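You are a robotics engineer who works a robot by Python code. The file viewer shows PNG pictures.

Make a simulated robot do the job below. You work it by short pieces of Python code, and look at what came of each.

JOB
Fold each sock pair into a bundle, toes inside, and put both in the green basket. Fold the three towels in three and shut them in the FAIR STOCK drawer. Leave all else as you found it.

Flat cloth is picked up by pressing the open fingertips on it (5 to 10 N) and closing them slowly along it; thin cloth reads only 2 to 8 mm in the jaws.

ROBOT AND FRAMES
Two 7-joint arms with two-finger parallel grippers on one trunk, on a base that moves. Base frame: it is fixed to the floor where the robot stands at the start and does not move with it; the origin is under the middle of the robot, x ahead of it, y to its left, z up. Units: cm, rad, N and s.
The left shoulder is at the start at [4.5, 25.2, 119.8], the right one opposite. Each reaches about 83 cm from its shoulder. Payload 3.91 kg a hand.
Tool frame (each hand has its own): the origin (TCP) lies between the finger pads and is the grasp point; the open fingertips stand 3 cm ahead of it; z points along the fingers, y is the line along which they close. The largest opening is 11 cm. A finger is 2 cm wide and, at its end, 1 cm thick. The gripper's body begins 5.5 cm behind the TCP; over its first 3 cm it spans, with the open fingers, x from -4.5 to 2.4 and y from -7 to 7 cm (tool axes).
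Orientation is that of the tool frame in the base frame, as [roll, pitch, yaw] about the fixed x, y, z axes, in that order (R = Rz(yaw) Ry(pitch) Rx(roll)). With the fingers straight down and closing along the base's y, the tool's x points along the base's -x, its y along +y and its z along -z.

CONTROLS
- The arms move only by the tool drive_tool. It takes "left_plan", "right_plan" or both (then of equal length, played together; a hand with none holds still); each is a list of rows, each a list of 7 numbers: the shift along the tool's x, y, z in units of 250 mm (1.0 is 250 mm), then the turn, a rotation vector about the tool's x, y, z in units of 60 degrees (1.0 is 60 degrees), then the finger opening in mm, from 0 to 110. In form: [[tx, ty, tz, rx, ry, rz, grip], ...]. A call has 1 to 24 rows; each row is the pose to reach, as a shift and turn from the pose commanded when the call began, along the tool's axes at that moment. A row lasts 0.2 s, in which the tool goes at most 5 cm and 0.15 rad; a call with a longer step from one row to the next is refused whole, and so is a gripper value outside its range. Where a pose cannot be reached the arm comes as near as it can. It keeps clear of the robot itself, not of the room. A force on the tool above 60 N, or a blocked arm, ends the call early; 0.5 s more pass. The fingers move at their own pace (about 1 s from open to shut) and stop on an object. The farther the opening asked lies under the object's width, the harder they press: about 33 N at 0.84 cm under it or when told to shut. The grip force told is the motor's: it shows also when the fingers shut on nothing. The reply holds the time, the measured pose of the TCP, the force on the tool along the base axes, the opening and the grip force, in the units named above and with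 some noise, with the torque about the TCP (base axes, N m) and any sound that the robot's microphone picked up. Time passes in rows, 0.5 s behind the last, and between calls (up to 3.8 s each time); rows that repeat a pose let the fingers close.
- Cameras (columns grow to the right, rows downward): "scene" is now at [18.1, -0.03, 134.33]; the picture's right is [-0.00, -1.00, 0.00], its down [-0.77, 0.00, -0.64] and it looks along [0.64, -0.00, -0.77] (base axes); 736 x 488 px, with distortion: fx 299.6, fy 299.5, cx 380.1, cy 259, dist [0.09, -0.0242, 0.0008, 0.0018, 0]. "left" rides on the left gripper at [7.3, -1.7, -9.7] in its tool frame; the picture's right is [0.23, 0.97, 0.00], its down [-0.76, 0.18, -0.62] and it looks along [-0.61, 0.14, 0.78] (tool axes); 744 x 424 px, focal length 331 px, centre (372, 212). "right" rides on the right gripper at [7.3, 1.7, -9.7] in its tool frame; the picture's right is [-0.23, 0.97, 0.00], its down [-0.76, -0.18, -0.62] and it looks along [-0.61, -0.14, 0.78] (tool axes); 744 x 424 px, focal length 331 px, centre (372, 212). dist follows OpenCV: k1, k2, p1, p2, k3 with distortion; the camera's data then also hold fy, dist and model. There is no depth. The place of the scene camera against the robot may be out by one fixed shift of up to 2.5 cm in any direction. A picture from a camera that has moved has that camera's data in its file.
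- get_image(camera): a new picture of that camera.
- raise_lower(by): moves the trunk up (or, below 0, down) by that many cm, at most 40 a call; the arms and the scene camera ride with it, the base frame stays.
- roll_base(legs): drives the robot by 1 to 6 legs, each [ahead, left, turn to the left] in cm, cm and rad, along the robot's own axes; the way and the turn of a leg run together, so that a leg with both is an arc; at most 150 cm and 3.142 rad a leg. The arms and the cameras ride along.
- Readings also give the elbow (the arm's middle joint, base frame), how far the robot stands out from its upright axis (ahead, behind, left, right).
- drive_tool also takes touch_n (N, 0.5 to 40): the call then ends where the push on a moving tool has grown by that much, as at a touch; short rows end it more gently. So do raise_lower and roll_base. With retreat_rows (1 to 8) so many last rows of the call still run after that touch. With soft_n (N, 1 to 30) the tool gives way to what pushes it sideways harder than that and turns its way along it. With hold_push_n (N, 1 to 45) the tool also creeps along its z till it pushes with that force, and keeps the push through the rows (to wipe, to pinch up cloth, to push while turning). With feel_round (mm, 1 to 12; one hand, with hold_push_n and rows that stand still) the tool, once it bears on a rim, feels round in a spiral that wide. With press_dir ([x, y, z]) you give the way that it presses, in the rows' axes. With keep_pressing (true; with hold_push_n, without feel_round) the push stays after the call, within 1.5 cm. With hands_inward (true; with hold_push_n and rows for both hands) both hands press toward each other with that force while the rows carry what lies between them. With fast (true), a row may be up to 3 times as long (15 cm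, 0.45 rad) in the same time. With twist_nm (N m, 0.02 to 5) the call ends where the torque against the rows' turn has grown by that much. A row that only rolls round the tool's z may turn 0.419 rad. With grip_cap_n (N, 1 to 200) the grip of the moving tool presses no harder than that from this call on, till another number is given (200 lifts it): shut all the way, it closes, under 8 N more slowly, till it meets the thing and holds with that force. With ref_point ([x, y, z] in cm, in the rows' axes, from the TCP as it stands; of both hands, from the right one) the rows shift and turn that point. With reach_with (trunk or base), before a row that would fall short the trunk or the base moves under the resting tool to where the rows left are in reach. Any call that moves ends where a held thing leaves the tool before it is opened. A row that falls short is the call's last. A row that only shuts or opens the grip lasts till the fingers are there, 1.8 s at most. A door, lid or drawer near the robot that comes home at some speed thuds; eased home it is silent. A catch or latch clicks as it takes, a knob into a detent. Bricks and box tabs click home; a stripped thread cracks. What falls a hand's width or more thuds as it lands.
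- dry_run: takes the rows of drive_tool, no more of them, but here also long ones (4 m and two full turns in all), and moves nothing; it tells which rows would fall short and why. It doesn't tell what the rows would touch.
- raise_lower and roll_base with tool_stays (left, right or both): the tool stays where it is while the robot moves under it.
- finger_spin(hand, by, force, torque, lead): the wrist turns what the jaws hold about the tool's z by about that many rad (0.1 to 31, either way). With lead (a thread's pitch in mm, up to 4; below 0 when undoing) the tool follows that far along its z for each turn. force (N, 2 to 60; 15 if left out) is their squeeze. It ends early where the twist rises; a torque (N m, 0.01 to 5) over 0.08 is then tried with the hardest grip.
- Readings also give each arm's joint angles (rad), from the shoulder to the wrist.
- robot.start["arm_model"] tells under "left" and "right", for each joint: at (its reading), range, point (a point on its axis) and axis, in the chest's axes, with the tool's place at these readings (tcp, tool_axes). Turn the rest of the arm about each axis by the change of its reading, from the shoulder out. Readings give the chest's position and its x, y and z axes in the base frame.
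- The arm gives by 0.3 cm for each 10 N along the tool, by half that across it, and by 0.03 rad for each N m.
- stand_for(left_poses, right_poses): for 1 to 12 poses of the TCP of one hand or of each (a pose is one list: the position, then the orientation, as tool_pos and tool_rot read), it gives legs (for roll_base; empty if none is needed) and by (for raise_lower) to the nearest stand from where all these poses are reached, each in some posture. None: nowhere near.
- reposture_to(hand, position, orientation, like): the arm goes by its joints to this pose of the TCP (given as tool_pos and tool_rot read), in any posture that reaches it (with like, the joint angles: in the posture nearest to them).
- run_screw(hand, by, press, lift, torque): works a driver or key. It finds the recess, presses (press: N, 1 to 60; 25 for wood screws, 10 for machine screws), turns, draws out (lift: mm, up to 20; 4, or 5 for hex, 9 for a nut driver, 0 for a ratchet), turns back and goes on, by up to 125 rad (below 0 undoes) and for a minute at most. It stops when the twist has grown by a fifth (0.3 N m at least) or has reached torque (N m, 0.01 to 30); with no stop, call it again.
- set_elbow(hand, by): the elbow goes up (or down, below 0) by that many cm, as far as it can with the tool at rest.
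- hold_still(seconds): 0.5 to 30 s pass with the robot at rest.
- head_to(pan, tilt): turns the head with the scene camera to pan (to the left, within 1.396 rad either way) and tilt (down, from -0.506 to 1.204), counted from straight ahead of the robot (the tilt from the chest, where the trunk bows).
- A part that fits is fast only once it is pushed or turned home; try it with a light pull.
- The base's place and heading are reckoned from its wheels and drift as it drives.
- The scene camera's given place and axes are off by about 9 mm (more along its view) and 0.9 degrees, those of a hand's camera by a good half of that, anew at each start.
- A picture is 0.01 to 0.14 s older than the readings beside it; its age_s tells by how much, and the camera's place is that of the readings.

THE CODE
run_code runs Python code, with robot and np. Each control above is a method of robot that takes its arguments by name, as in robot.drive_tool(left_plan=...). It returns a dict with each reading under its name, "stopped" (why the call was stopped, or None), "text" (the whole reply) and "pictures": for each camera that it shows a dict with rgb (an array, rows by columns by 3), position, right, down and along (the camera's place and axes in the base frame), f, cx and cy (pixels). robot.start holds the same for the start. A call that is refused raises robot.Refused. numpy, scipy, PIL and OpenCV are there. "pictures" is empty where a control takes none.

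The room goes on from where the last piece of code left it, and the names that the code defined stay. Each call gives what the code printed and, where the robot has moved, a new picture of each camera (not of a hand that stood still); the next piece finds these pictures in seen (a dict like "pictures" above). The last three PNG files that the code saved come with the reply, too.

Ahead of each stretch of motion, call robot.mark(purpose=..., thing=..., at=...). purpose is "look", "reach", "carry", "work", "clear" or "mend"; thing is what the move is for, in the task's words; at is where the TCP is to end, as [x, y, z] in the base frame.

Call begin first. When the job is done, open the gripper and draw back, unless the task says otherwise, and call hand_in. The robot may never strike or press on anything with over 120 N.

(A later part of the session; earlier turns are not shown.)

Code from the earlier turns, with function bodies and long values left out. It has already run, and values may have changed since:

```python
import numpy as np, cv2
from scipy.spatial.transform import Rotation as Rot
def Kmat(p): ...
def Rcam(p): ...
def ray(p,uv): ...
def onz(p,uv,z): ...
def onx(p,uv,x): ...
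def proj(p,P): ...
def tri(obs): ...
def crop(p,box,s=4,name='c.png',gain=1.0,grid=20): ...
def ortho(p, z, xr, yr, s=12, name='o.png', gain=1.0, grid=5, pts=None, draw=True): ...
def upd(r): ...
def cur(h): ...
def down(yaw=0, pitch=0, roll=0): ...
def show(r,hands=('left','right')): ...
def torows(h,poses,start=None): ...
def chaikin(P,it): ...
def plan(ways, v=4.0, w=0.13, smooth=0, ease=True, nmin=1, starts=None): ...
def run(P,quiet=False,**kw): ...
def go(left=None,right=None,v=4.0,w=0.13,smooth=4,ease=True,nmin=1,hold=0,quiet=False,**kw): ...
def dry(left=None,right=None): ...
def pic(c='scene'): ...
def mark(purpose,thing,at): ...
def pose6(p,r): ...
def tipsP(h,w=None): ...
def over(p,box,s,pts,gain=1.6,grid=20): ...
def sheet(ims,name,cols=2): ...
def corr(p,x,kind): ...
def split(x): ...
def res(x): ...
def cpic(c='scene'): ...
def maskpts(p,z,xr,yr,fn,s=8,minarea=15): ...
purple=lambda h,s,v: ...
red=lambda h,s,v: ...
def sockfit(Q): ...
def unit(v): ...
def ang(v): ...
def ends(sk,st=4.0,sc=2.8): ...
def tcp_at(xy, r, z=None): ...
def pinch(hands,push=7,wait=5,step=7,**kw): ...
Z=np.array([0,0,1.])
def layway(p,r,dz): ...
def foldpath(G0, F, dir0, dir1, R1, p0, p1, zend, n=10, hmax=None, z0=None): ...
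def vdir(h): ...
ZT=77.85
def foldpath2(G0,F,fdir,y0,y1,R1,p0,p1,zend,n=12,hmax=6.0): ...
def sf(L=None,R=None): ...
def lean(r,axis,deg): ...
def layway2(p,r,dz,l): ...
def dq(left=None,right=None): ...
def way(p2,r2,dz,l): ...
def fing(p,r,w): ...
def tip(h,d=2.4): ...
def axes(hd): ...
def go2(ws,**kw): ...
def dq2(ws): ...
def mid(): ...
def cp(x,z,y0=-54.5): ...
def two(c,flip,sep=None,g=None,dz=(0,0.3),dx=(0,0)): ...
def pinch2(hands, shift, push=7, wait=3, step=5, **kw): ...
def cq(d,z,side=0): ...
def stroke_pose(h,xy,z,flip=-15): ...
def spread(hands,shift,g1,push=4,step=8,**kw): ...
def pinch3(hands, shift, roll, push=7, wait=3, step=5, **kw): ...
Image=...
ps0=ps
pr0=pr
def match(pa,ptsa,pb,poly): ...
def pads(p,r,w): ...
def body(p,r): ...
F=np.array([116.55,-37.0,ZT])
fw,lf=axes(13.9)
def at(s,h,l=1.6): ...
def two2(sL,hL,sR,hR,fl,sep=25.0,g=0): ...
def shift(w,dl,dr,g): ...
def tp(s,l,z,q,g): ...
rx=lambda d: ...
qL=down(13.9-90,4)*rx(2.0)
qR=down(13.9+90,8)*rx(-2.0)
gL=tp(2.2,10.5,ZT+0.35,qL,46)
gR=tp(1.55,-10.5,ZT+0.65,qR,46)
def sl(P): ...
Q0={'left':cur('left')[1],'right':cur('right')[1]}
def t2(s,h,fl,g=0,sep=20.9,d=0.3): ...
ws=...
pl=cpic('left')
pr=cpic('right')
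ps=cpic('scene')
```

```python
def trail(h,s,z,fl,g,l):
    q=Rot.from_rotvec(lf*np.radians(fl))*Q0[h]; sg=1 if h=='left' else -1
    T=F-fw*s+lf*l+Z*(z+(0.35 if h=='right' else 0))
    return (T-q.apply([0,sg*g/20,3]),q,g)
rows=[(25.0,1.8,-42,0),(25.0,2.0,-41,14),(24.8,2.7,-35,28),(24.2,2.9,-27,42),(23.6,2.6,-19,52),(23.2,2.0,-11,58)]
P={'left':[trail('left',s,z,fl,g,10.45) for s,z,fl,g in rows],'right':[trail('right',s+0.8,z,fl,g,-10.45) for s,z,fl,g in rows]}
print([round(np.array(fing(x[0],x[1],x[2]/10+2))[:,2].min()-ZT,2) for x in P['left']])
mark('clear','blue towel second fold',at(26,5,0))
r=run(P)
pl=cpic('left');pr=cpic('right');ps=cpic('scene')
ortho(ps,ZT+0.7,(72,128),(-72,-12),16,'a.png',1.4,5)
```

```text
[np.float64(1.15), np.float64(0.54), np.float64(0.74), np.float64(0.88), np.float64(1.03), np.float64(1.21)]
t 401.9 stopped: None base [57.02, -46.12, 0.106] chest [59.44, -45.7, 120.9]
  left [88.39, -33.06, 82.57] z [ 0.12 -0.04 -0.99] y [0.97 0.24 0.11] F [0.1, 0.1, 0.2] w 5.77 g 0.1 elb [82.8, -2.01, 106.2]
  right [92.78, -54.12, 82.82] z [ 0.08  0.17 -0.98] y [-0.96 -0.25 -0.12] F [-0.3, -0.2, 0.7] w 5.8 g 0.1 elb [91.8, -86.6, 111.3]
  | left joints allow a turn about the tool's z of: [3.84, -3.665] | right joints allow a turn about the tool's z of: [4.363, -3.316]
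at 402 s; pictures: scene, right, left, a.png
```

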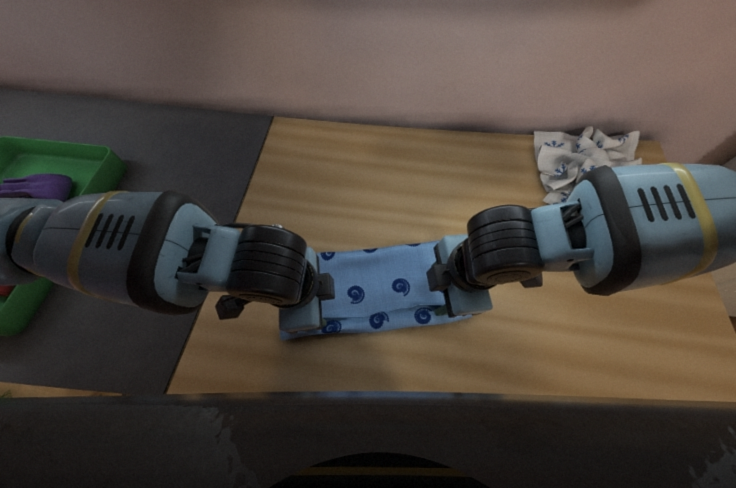

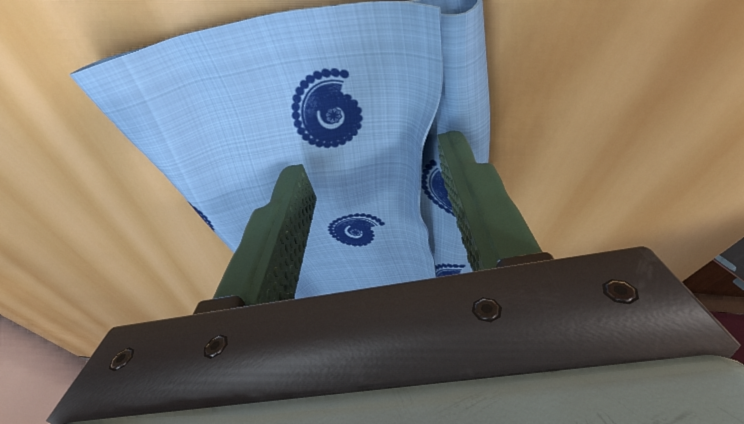

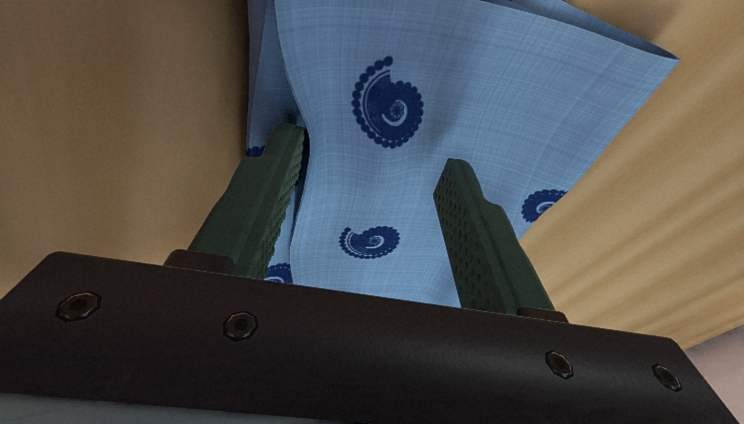

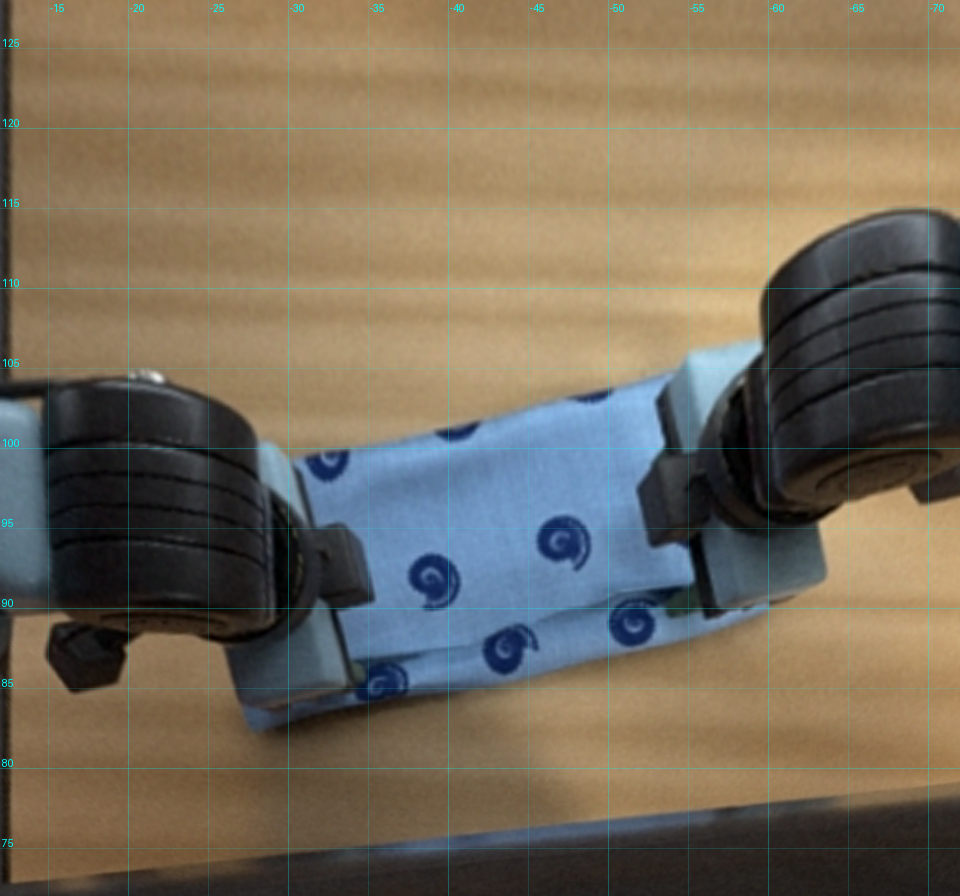

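```python
L=cur('left');R=cur('right')
qL=down(13.9,3)*rx(2.8); qR=down(13.9,3)*rx(-2.8)
print(qL.as_matrix()[:,1].round(2),qR.as_matrix()[:,1].round(2))
wl=[(L[0]-fw*1.2+Z*0.8,L[1],64),(L[0]-fw*1.0+Z*3+lf*1.5,Rot.from_rotvec([0,0,0.3])*L[1],64),tp(23,14.8,82.3,qL,64)]
wr=[(R[0]-fw*1.2+Z*0.8,R[1],64),(R[0]-fw*1.0+Z*3-lf*1.2,Rot.from_rotvec([0,0,-0.3])*R[1],64),tp(23,-13.6,82.6,qR,64)]
print(dq(wl,wr))
mark('reach','folded blue towel ends',at(23,7,0))
r=go(left=wl,right=wr,v=3,w=0.14,smooth=2)
pl=cpic('left');pr=cpic('right');ps=cpic('scene')
ortho(ps,ZT+0.7,(72,128),(-72,-12),16,'a.png',1.4,5)
```

```text
[-0.24  0.97 -0.05] [-0.24  0.97  0.05]
OK
t 405.0 stopped: None base [57.03, -46.12, 0.106] chest [59.49, -45.7, 120.86]
  left [90.47, -27.92, 85.31] z [ 0.06 -0.04 -1.  ] y [-0.24  0.97 -0.05] F [0.1, -0.1, -0.1] w 6.38 g 0.1 elb [78.0, 1.42, 103.79]
  right [97.38, -55.9, 85.68] z [ 0.04  0.06 -1.  ] y [-0.24  0.97  0.05] F [0.1, 0.0, 0.1] w 6.38 g 0.1 elb [90.8, -87.02, 109.02]
  | left joints allow a turn about the tool's z of: [4.887, -1.92] | right joints allow a turn about the tool's z of: [2.269, -4.363]
at 405 s; pictures: scene, right, left, a.png
```

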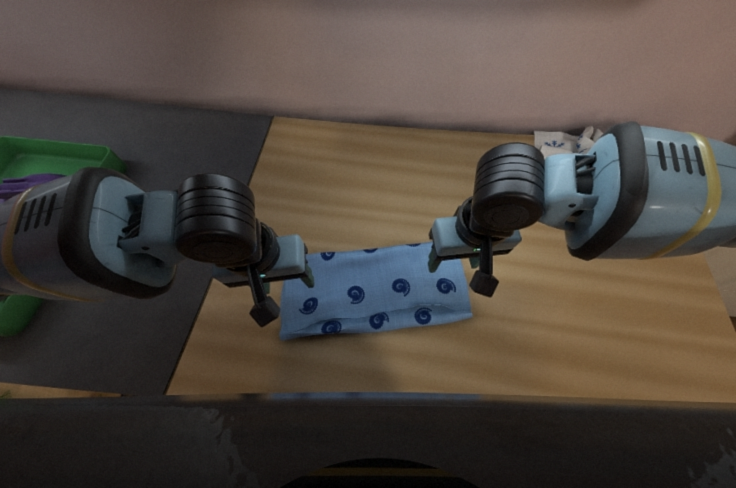

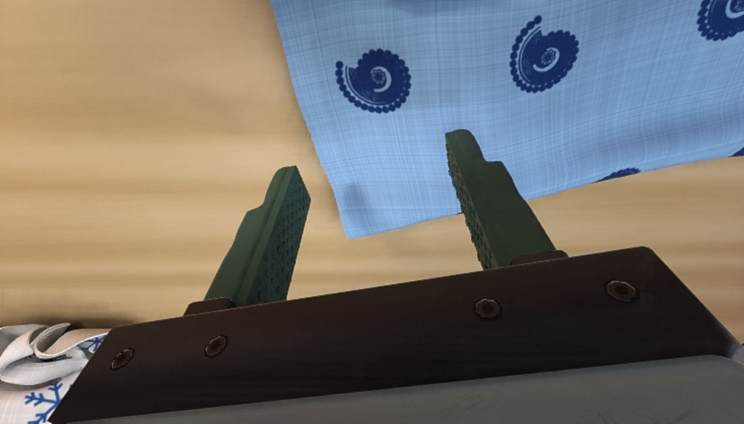

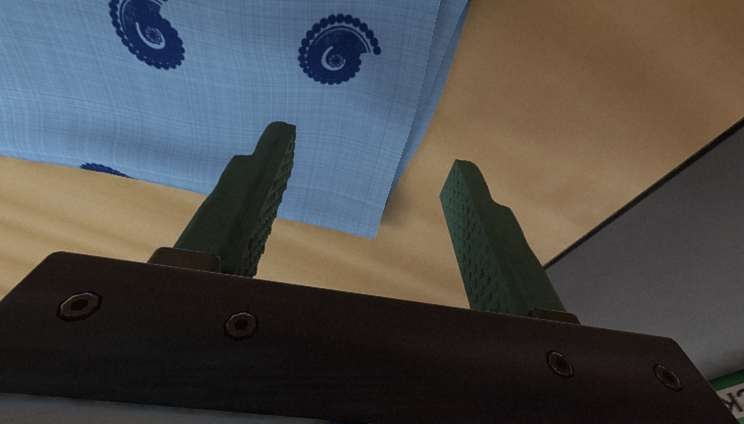

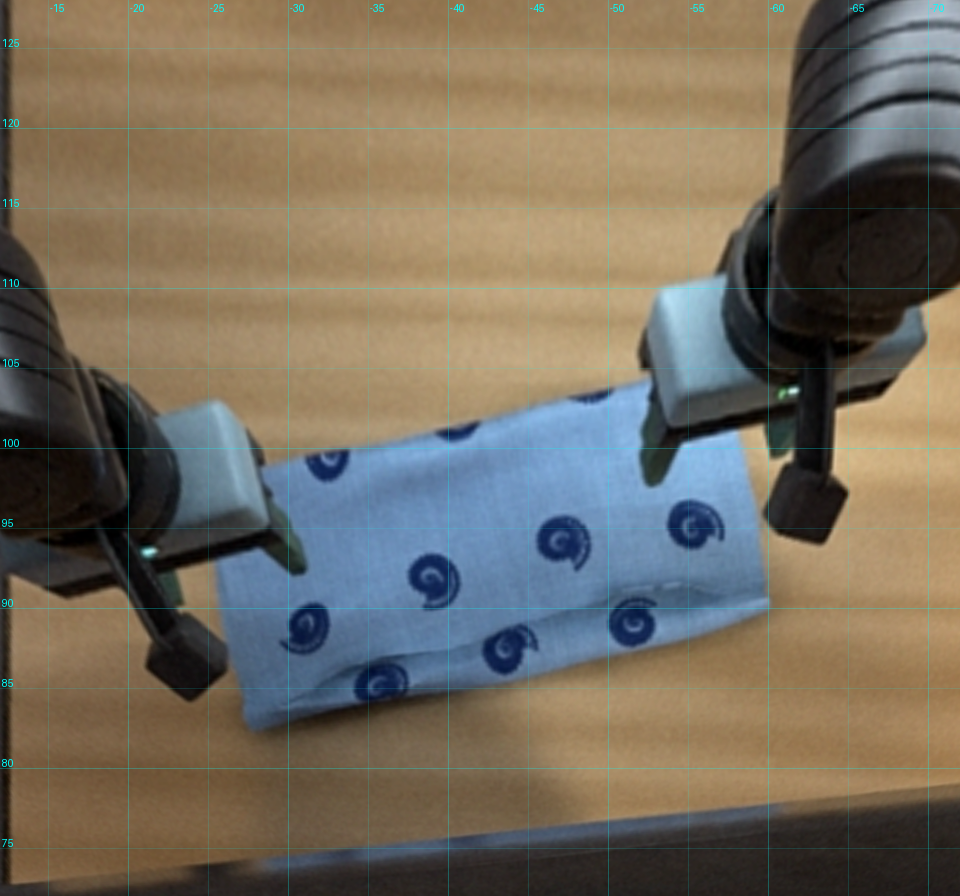

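```python
print('left outer',sl(onz(pl,[(470,0),(440,85),(410,160),(388,205)],ZT+.1)),'top',sl(onz(pl,[(440,0),(415,110),(377,237)],ZT+.6)))
print('right',sl(onz(pr,[(272,0),(292,85),(318,160),(348,238)],ZT+.6)),sl(onz(pr,[(272,0),(292,85),(318,160),(348,238)],ZT+.1)))
print('near fold',sl(onz(ps,[(280,339),(375,329),(472,317)],ZT+.5)))
```

```text
left outer [[28.8, 17.4], [25.3, 17.5], [21.0, 17.3], [17.5, 17.0]] top [[28.6, 16.2], [24.0, 16.6], [15.0, 16.9]]
right [[29.4, -16.2], [25.9, -16.7], [21.6, -16.9], [15.0, -17.0]] [[29.4, -16.3], [25.8, -16.9], [21.3, -17.1], [14.5, -17.2]]
near fold [[30.8, 17.3], [31.4, 1.1], [31.4, -16.1]]
at 405 s; pictures: none, as the robot has not moved
```

```python
gL=tp(23.0,14.7,ZT+0.55,qL,64); gR=tp(23.1,-14.35,ZT+0.85,qR,64)
mark('reach','folded blue towel ends',at(23,3.4,0))
r=go(left=[gL],right=[gR],v=1.8,quiet=True)
mark('work','folded blue towel ends',at(23,3,0))
r=pinch3(['left','right'],{'left':-lf*3.0,'right':lf*3.0},{'left':3,'right':-3},push=8,wait=3,step=7,grip_cap_n=20)
pl=cpic('left');pr=cpic('right');ps=cpic('scene')
sheet([crop(pl,(220,20,540,260),3,'t.bmp',1.6,20),crop(pr,(220,20,540,260),3,'t.bmp',1.4,20)],'a.png',2)
```

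```text
t 409.2 stopped: None base [57.03, -46.12, 0.106] chest [59.39, -45.68, 120.91]
  left [91.19, -30.96, 80.95] z [ 0.08 -0.08 -0.99] y [-0.23  0.97 -0.1 ] F [0.0, 2.3, 8.0] w 1.2 g 13.7 elb [78.2, -0.8, 101.39]
  right [96.78, -53.93, 81.33] z [ 0.02  0.1  -0.99] y [-0.25  0.96  0.1 ] F [0.5, -2.5, 8.5] w 1.04 g 13.7 elb [90.51, -85.51, 106.61]
  | left joints allow a turn about the tool's z of: [5.061, -2.443] | right joints allow a turn about the tool's z of: [2.793, -4.538]
at 410 s; pictures: scene, right, left, a.png
```

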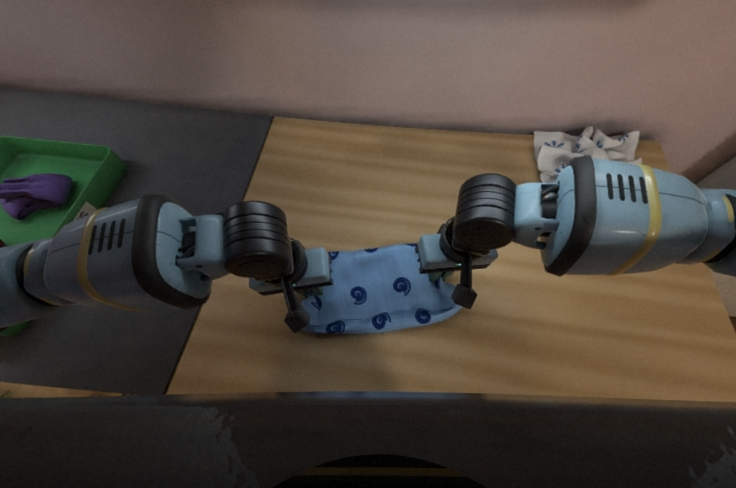

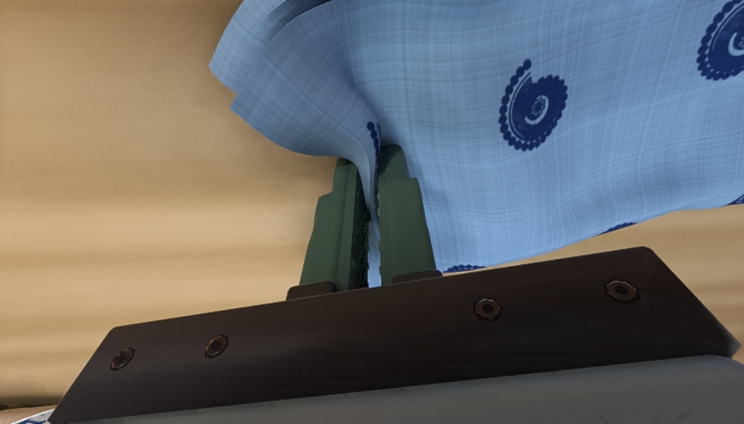

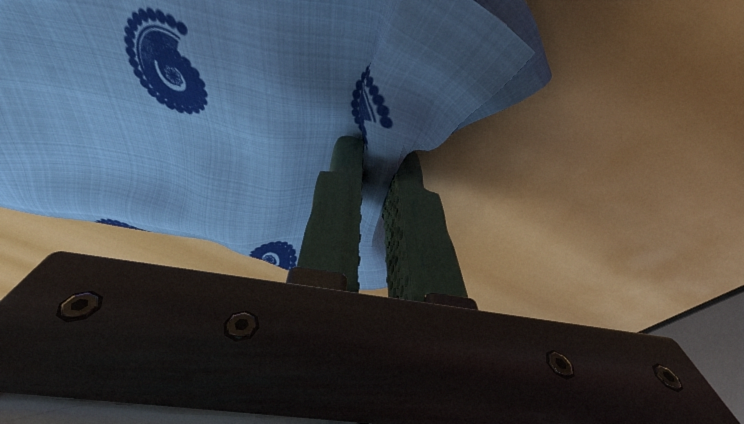

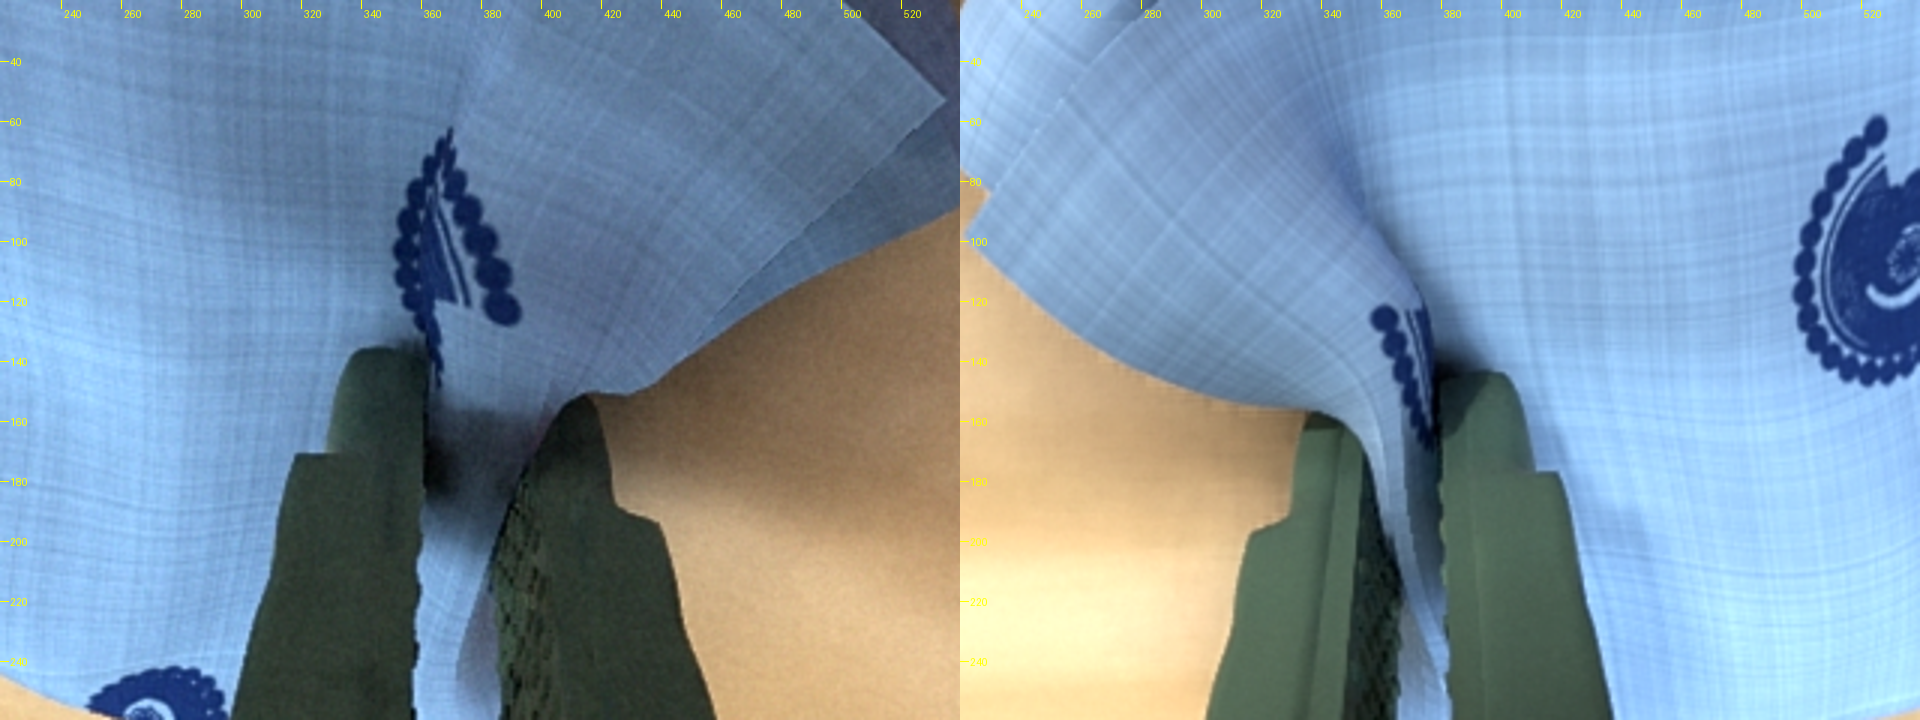

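```python
Q0={'left':cur('left')[1],'right':cur('right')[1]}
c0=mid(); sep0=np.linalg.norm(tip('left')-tip('right')); print(c0,sep0)
w1=two(c0+Z*0.6,0,sep0,0,dz=(-0.15,0.15)); w2=two(c0+Z*4.5,0,sep0+0.2,0,dz=(-0.15,0.15))
dr=Rot.from_rotvec([0,0,np.radians(6.0-13.9)]); Q0={h:dr*Q0[h] for h in Q0}; fw,lf=axes(6.0); SEP=sep0+0.3
w3=two([91.5,-39.5,89.5],0,SEP,0)
mark('carry','blue towel',[91.5,-39.5,92])
r=run({'left':[w1[0]]*2,'right':[w1[1]]*2},quiet=True)
r=go2([w2,w3],v=2.0)
```

```text
[ 94.11 -42.42  78.75] 23.175188113140496
t 413.1 stopped: None base [57.03, -46.12, 0.106] chest [59.51, -45.68, 120.82]
  left [90.11, -27.57, 91.81] z [ 0.07 -0.09 -0.99] y [-0.09  0.99 -0.1 ] F [0.2, 0.0, -0.2] w 0.67 g 21.9 elb [78.49, 3.0, 106.81]
  right [92.62, -51.48, 92.21] z [ 0.04  0.1  -0.99] y [-0.11  0.99  0.1 ] F [0.0, 0.0, 0.2] w 0.59 g 20.8 elb [92.7, -84.19, 110.01]
  | left joints allow a turn about the tool's z of: [4.538, -1.745] | right joints allow a turn about the tool's z of: [1.571, -4.712]
at 413 s; pictures: scene, right, left
```

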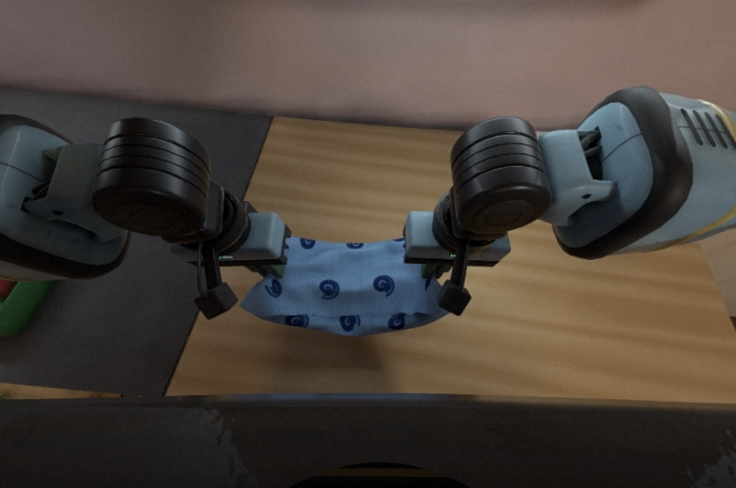

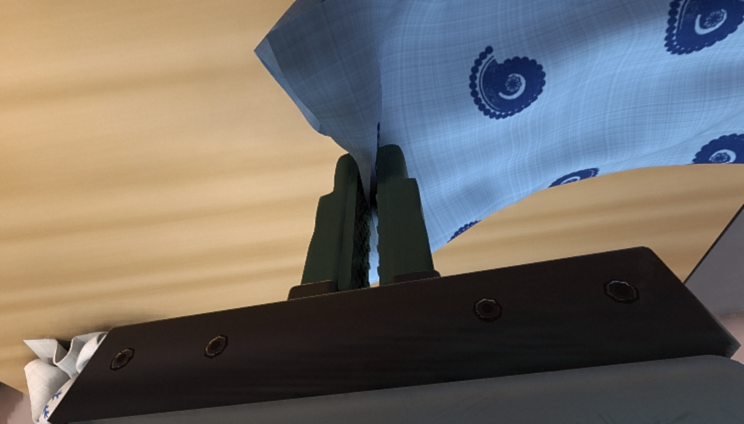

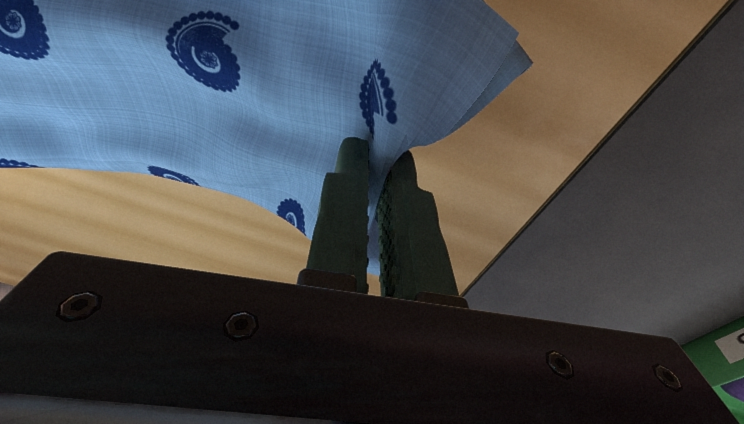

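```python
mark('carry','blue towel to FAIR STOCK drawer',[55,19,92])
r=upd(robot.roll_base(legs=[[-36,15.5,-0.085],[0,46.5,0]])); show(r)
ps=cpic('scene');pl=cpic('left');pr=cpic('right')
crop(ps,(170,190,530,410),3.5,'a.png',2.0,20) if False else crop(ps,(170,190,530,410),3,'a.png',2.0,20)
```

```text
t 419.8 stopped: None base [20.31, 12.16, 0.005] chest [22.83, 12.05, 120.83]
  left [54.97, 27.25, 91.83] z [ 0.06 -0.1  -0.99] y [-0.   1.  -0.1] F [0.2, -0.2, -0.3] w 0.67 g 22.0 elb [46.31, 58.82, 106.8]
  right [55.24, 3.22, 92.11] z [ 0.05  0.1  -0.99] y [-0.02  1.    0.1 ] F [0.2, 0.0, 0.2] w 0.59 g 20.6 elb [52.3, -29.4, 110.0]
at 420 s; pictures: scene, right, left, a.png
```

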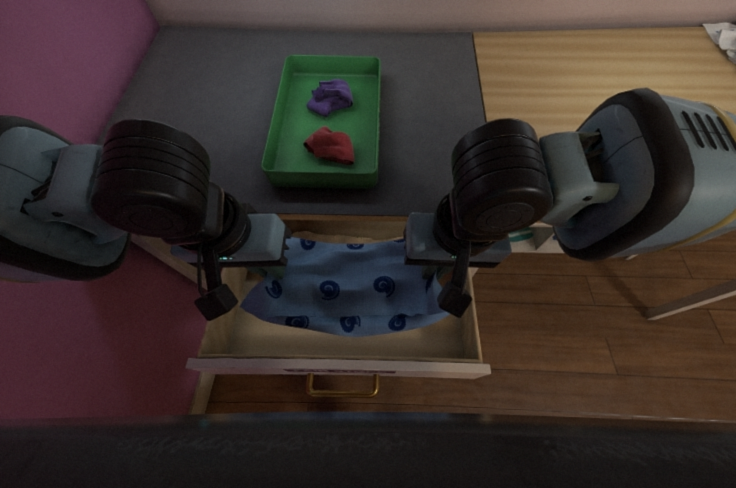

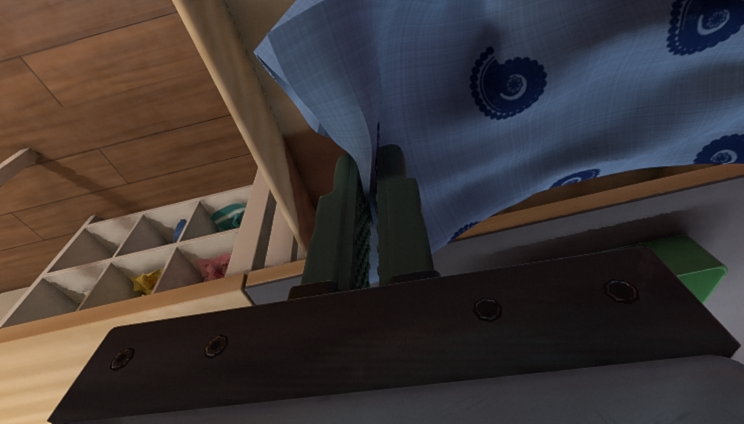

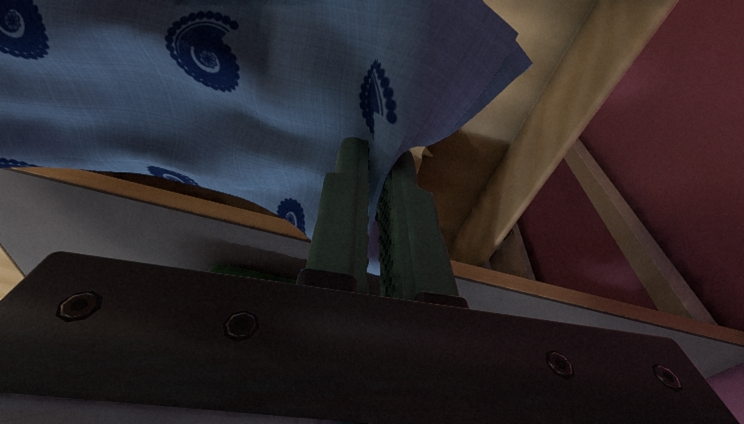

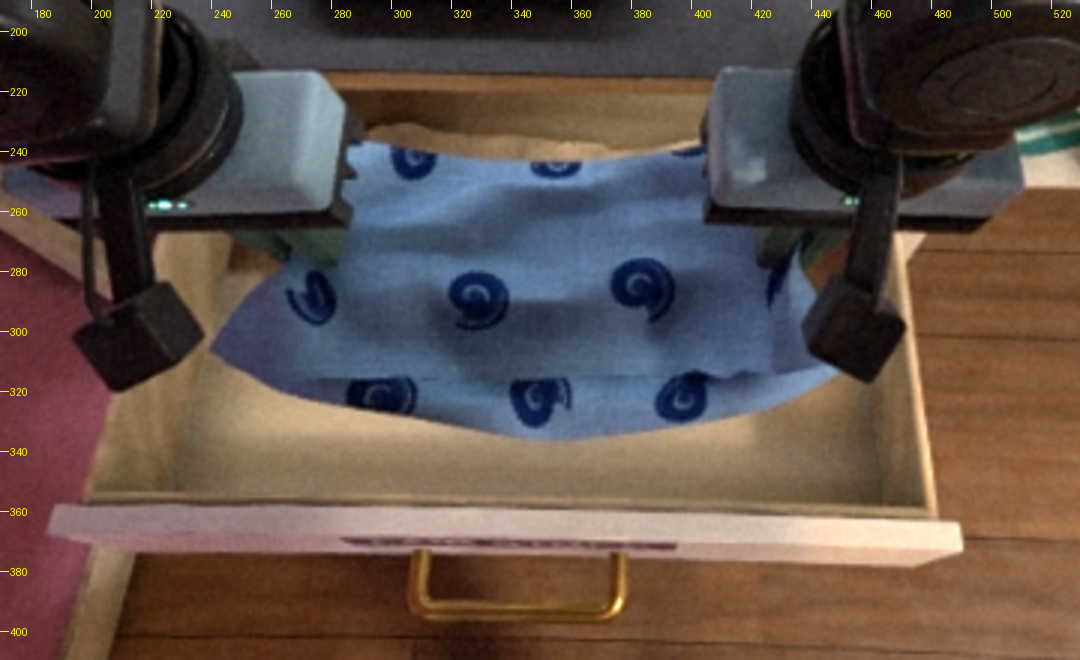

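```python
print('front inner',onz(ps,[(200,353),(478,359)],74.3).round(1),'table edge',onz(ps,[(290,213),(400,215)],ZT).round(1),'beige far',onz(ps,[(305,231),(360,236)],66.3).round(1))
print('far spiral',tri([(ps,(355,244)),(pr,(575,178)),(pl,(172,174))]))
print('mid spiral',tri([(ps,(329,290)),(pl,(206,56))]),tri([(ps,(383,285)),(pr,(514,83))]))
for z in (84,85,86,87,88): print(z,onz(ps,[(352,336),(350,316)],z).round(1).tolist())
```

```text
front inner [[45.9 42.9 74.3]
 [45.5 -6.4 74.3]] table edge [[73.6 30.4 77.8]
 [73.5  7.2 77.8]] beige far [[76.2 30.2 66.3]
 [75.  16.4 66.3]]
far spiral (array([62.07, 15.62, 85.35]), [0.22889614116989088, 0.10468746349690963, 0.24231004985915053])
mid spiral (array([53.56, 19.08, 86.45]), [0.08264137844580437, 0.08264137844581843]) (array([54.23, 10.66, 86.83]), [0.052907557815919166, 0.05290755781592342])
84 [[47.0, 15.3, 84.0], [50.1, 15.8, 84.0]]
85 [[46.8, 15.2, 85.0], [49.8, 15.7, 85.0]]
86 [[46.6, 15.1, 86.0], [49.5, 15.6, 86.0]]
87 [[46.4, 15.0, 87.0], [49.3, 15.5, 87.0]]
88 [[46.2, 14.9, 88.0], [49.0, 15.4, 88.0]]
at 420 s; pictures: none, as the robot has not moved
```

```python
fw,lf=axes(0.0); Q0={'left':cur('left')[1],'right':cur('right')[1]}
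ws=[two([55.3,17.8,80],2,SEP,0),two([55.2,18.2,71],4,SEP,0),two([55.1,18.2,67.6],4,SEP+0.7,0)]
print(dq2(ws))
mark('carry','blue towel into FAIR STOCK drawer',[55.1,18.2,70])
r=go2(ws,v=3.0)
ps=cpic('scene');crop(ps,(170,190,530,410),3,'a.png',2.0,20)
```

```text
OK
t 422.0 stopped: None base [20.31, 12.18, 0.005] chest [22.84, 12.1, 120.79]
  left [55.1, 30.58, 69.96] z [-0.01 -0.09 -1.  ] y [-0.01  1.   -0.09] F [0.1, 0.0, 0.9] w 0.67 g 21.8 elb [41.41, 57.7, 99.8]
  right [55.15, 5.87, 70.26] z [-0.02  0.1  -1.  ] y [-0.02  1.    0.1 ] F [0.2, -0.3, 0.3] w 0.59 g 20.4 elb [49.0, -24.2, 99.81]
  | left joints allow a turn about the tool's z of: [4.712, -2.793] | right joints allow a turn about the tool's z of: [2.443, -4.887]
at 422 s; pictures: scene, right, left, a.png
```

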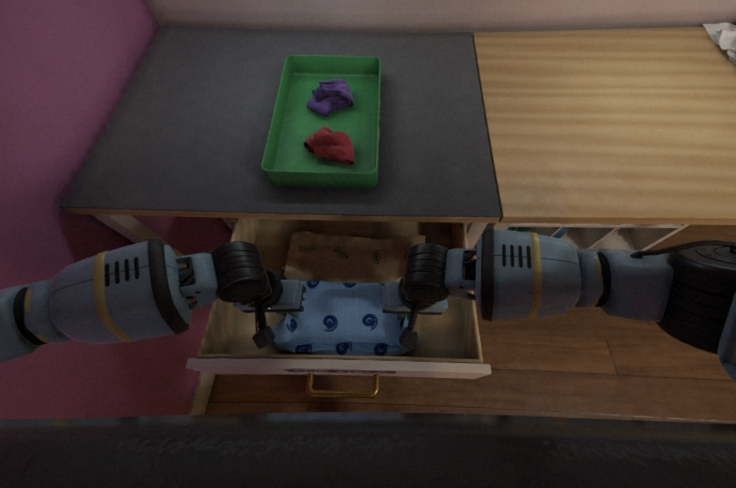

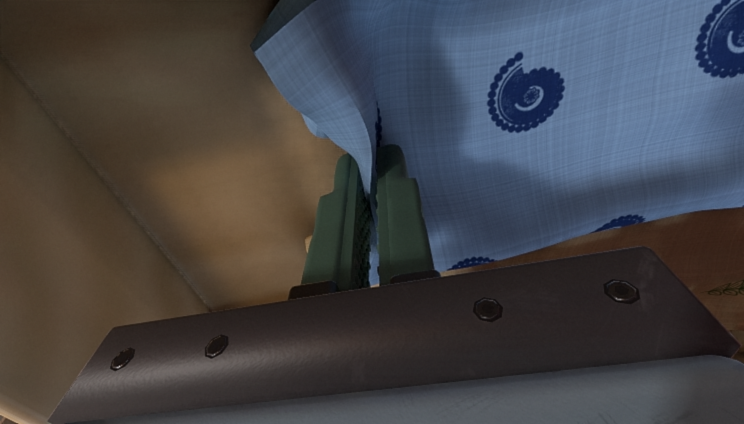

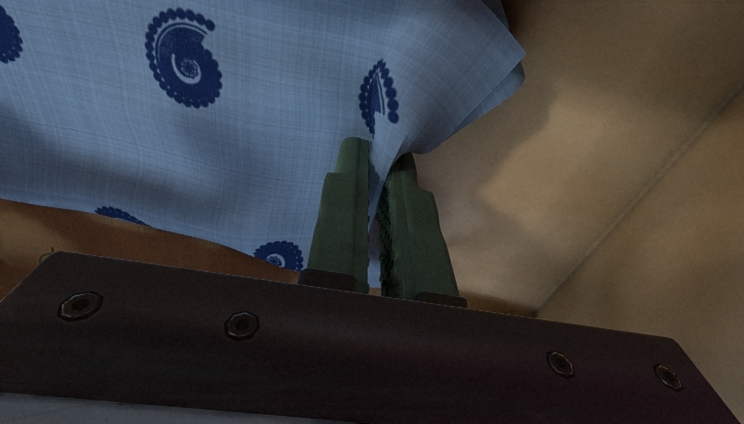

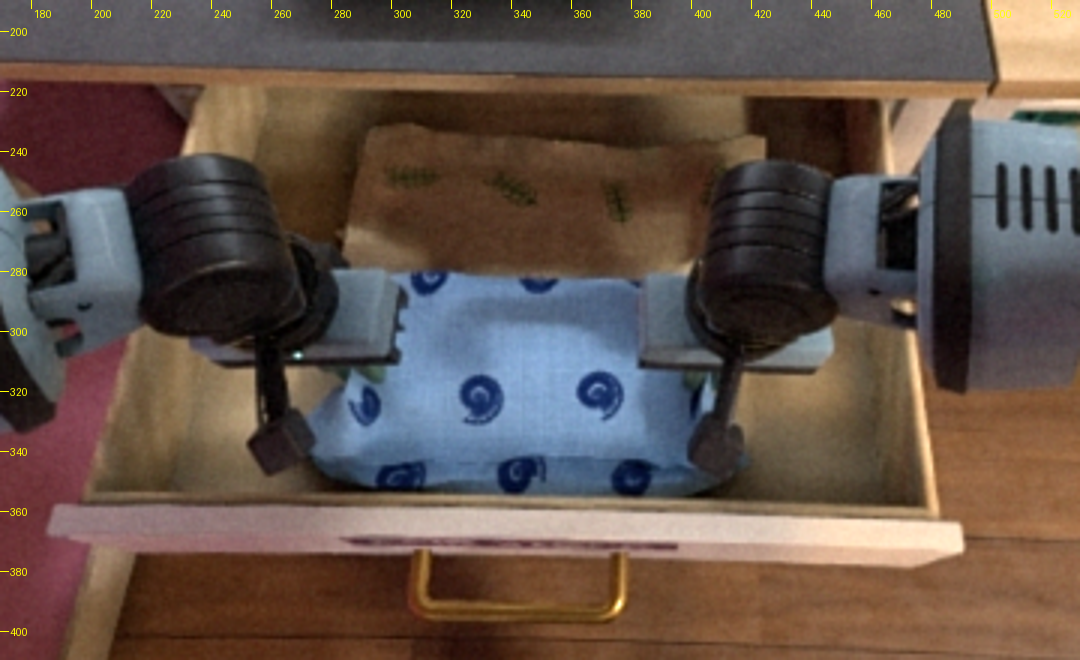

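```python
mark('clear','blue towel',mid())
P={}
for h,s in(('left',1),('right',-1)):
    p,r=cur(h); p1=p+np.array([0,0.15*s,-0.8]); sh=lf*s*3.1
    P[h]=[(p+(p1-p)*k/2,r,0.) for k in(1,2)]+[(p1+sh*g/62,r,float(g)) for g in np.linspace(14,62,7)]
r=run(P,hold_push_n=3,grip_cap_n=200)
```

```text
t 424.4 stopped: None base [20.31, 12.18, 0.005] chest [22.85, 12.12, 120.78]
  left [55.12, 33.83, 69.49] z [-0.01 -0.1  -1.  ] y [-0.01  1.   -0.1 ] F [0.2, 0.1, 0.0] w 6.16 g 0.1 elb [40.2, 59.59, 100.69]
  right [55.11, 2.7, 69.37] z [-0.02  0.1  -0.99] y [-0.01  0.99  0.1 ] F [-0.5, 0.2, 0.2] w 6.24 g 0.1 elb [47.89, -26.69, 100.0]
  | left joints allow a turn about the tool's z of: [4.538, -2.967] | right joints allow a turn about the tool's z of: [2.618, -4.887]
at 424 s; pictures: scene, right, left
```

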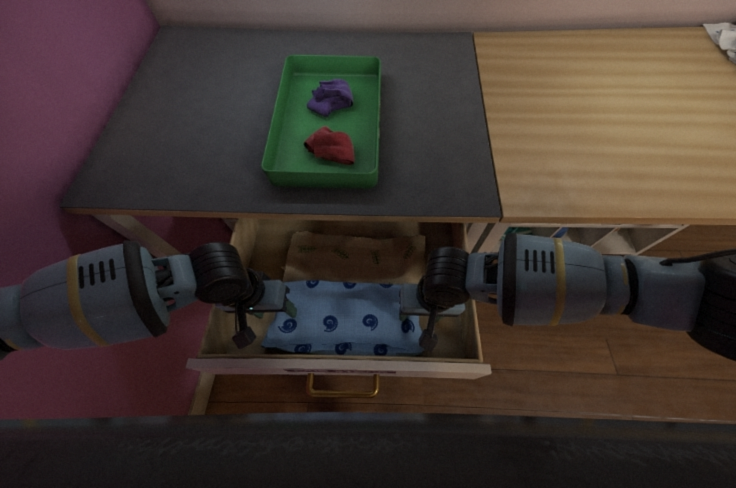

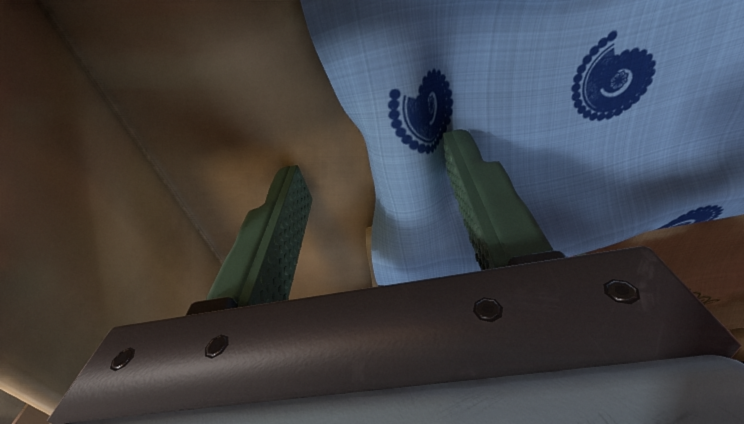

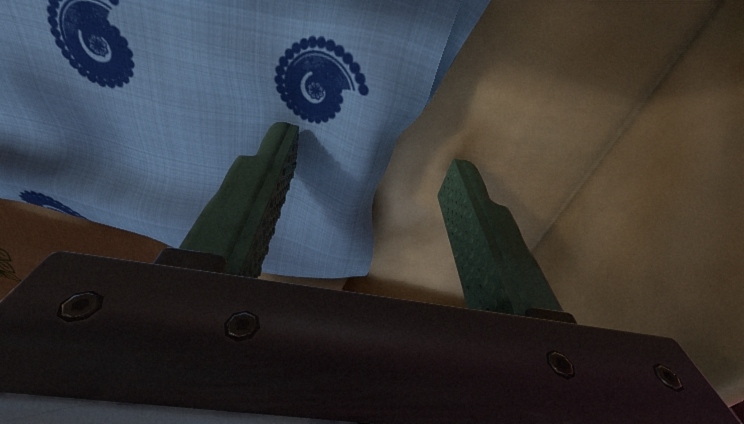

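```python
L=cur('left');R=cur('right')
qL=down(0,15);qR=down(0,15)
wl=[(L[0]+[0.3,0,5],L[1],62),(L[0]+[2,1,14],L[1],54),(np.array([58,37,93.]),qL,46)]
wr=[(R[0]+[0.3,0,5],R[1],62),(R[0]+[2,-3,14],R[1],54),(np.array([58,-12,93.]),qR,46)]
print(dq(wl,wr))
mark('clear','blue towel',(wl[-1][0]+wr[-1][0])/2)
r=go(left=wl,right=wr)
ps=cpic('scene')
crop(ps,(190,200,490,400),4,'a.png',2.2,20)
crop(ps,(660,10,736,90),9,'b.png',1.3,10)
```

```text
OK
t 426.6 stopped: None base [20.31, 12.18, 0.005] chest [22.84, 12.11, 120.83]
  left [58.09, 37.16, 92.91] z [ 0.25 -0.   -0.97] y [-0.  1. -0.] F [0.1, 0.0, -0.1] w 4.56 g 0.0 elb [40.2, 65.22, 110.49]
  right [58.15, -11.96, 93.0] z [ 0.25  0.   -0.97] y [-0.  1.  0.] F [0.4, 0.1, 0.6] w 4.65 g 0.1 elb [42.6, -40.8, 114.01]
  | left joints allow a turn about the tool's z of: [4.363, -2.094] | right joints allow a turn about the tool's z of: [1.745, -4.538]
at 427 s; pictures: scene, right, left, a.png, b.png
```

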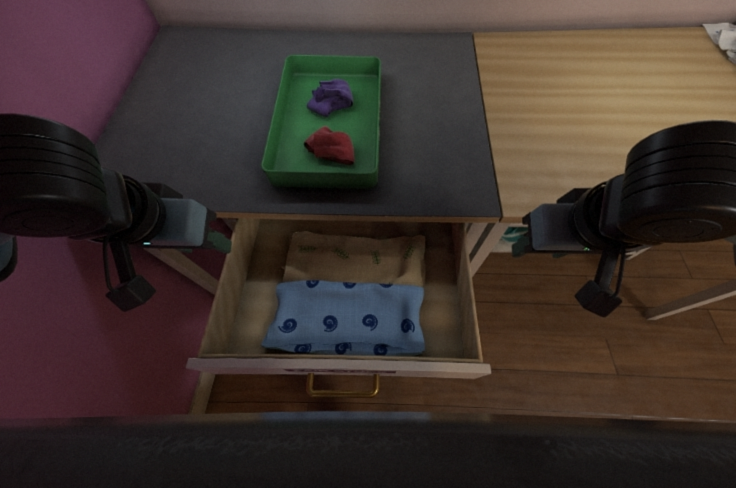

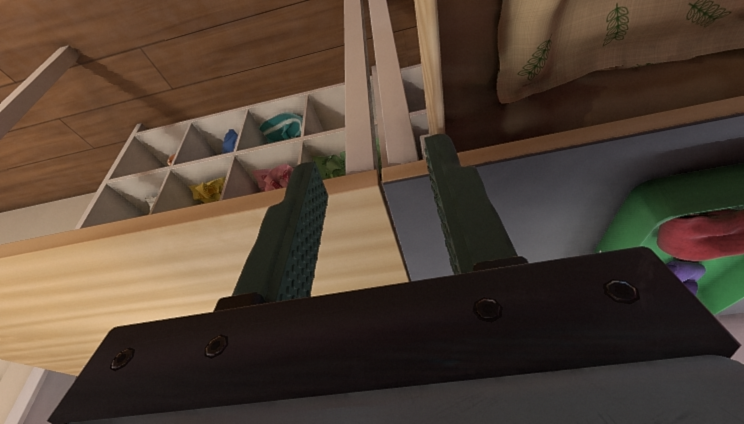

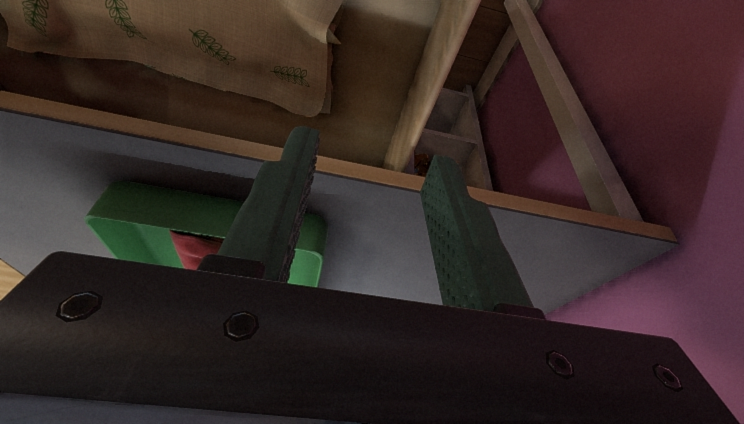

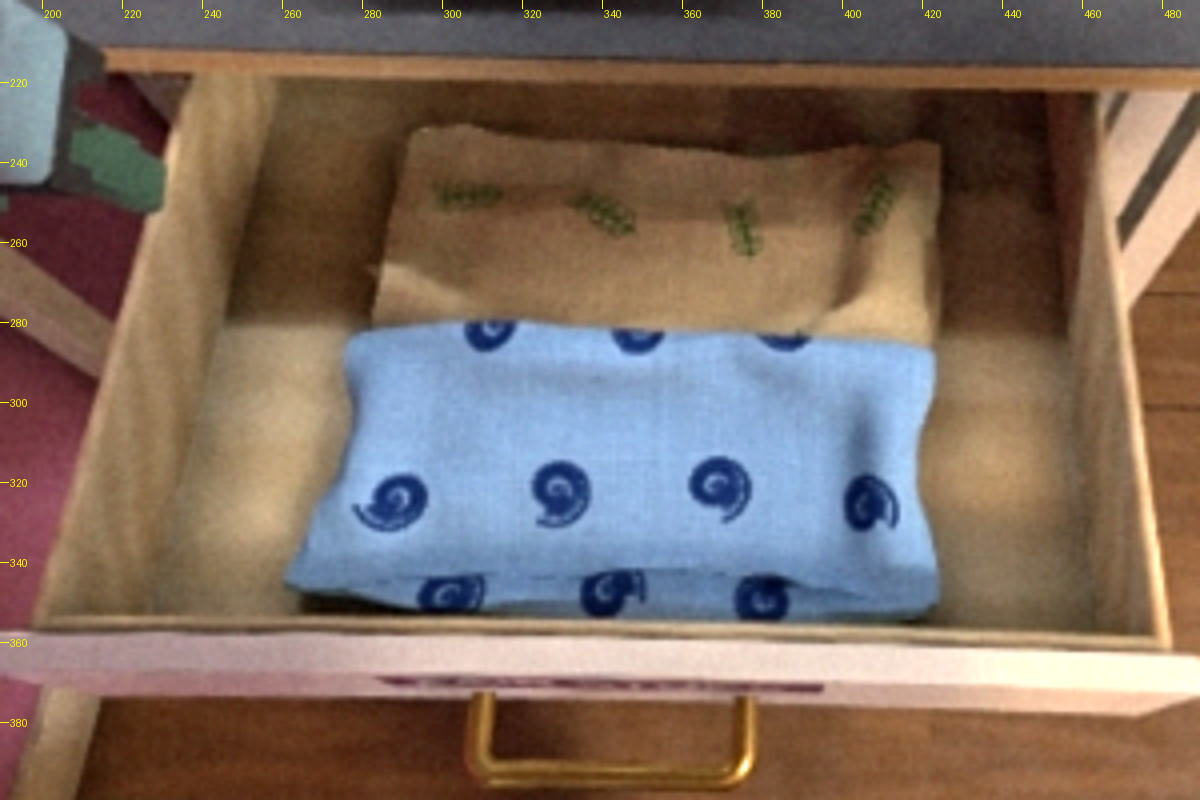

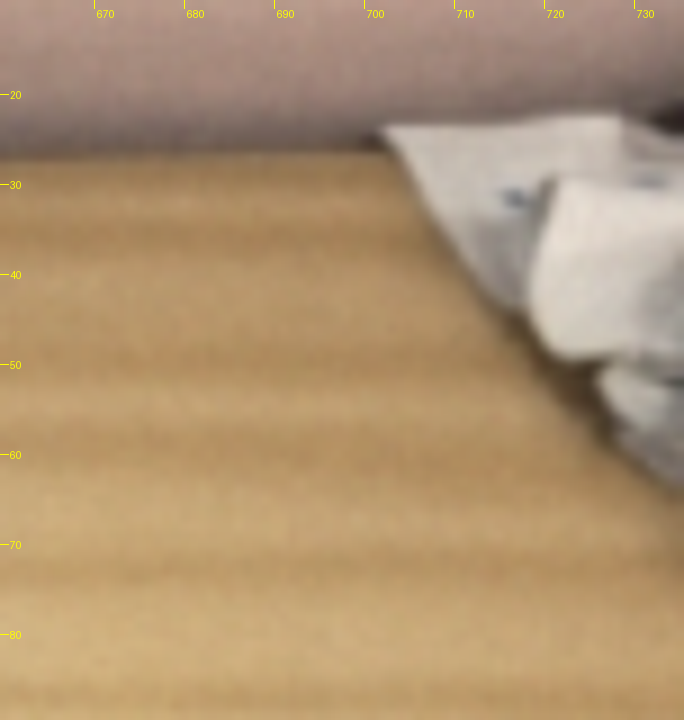

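```python
print(onz(ps0,[(544,200),(638,214),(535,131),(640,131)],ZT+1).round(1))
s0=robot.start['pictures']['scene']
sheet([Image.fromarray(np.clip(s0['rgb']*1.4,0,255).astype('uint8')),Image.fromarray(np.clip(ps0['rgb']*1.4,0,255).astype('uint8')),Image.fromarray(np.clip(pr0['rgb']*1.2,0,255).astype('uint8'))],'a.png',2)
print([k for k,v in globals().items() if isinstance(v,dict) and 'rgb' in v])
```

```text
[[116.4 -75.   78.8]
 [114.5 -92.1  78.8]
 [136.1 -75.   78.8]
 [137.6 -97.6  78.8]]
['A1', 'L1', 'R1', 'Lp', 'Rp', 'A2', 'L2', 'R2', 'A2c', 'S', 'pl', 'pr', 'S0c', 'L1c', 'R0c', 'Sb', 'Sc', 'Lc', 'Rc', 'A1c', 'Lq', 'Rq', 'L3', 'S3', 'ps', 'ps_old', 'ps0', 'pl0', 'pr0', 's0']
at 427 s; pictures: a.png
```

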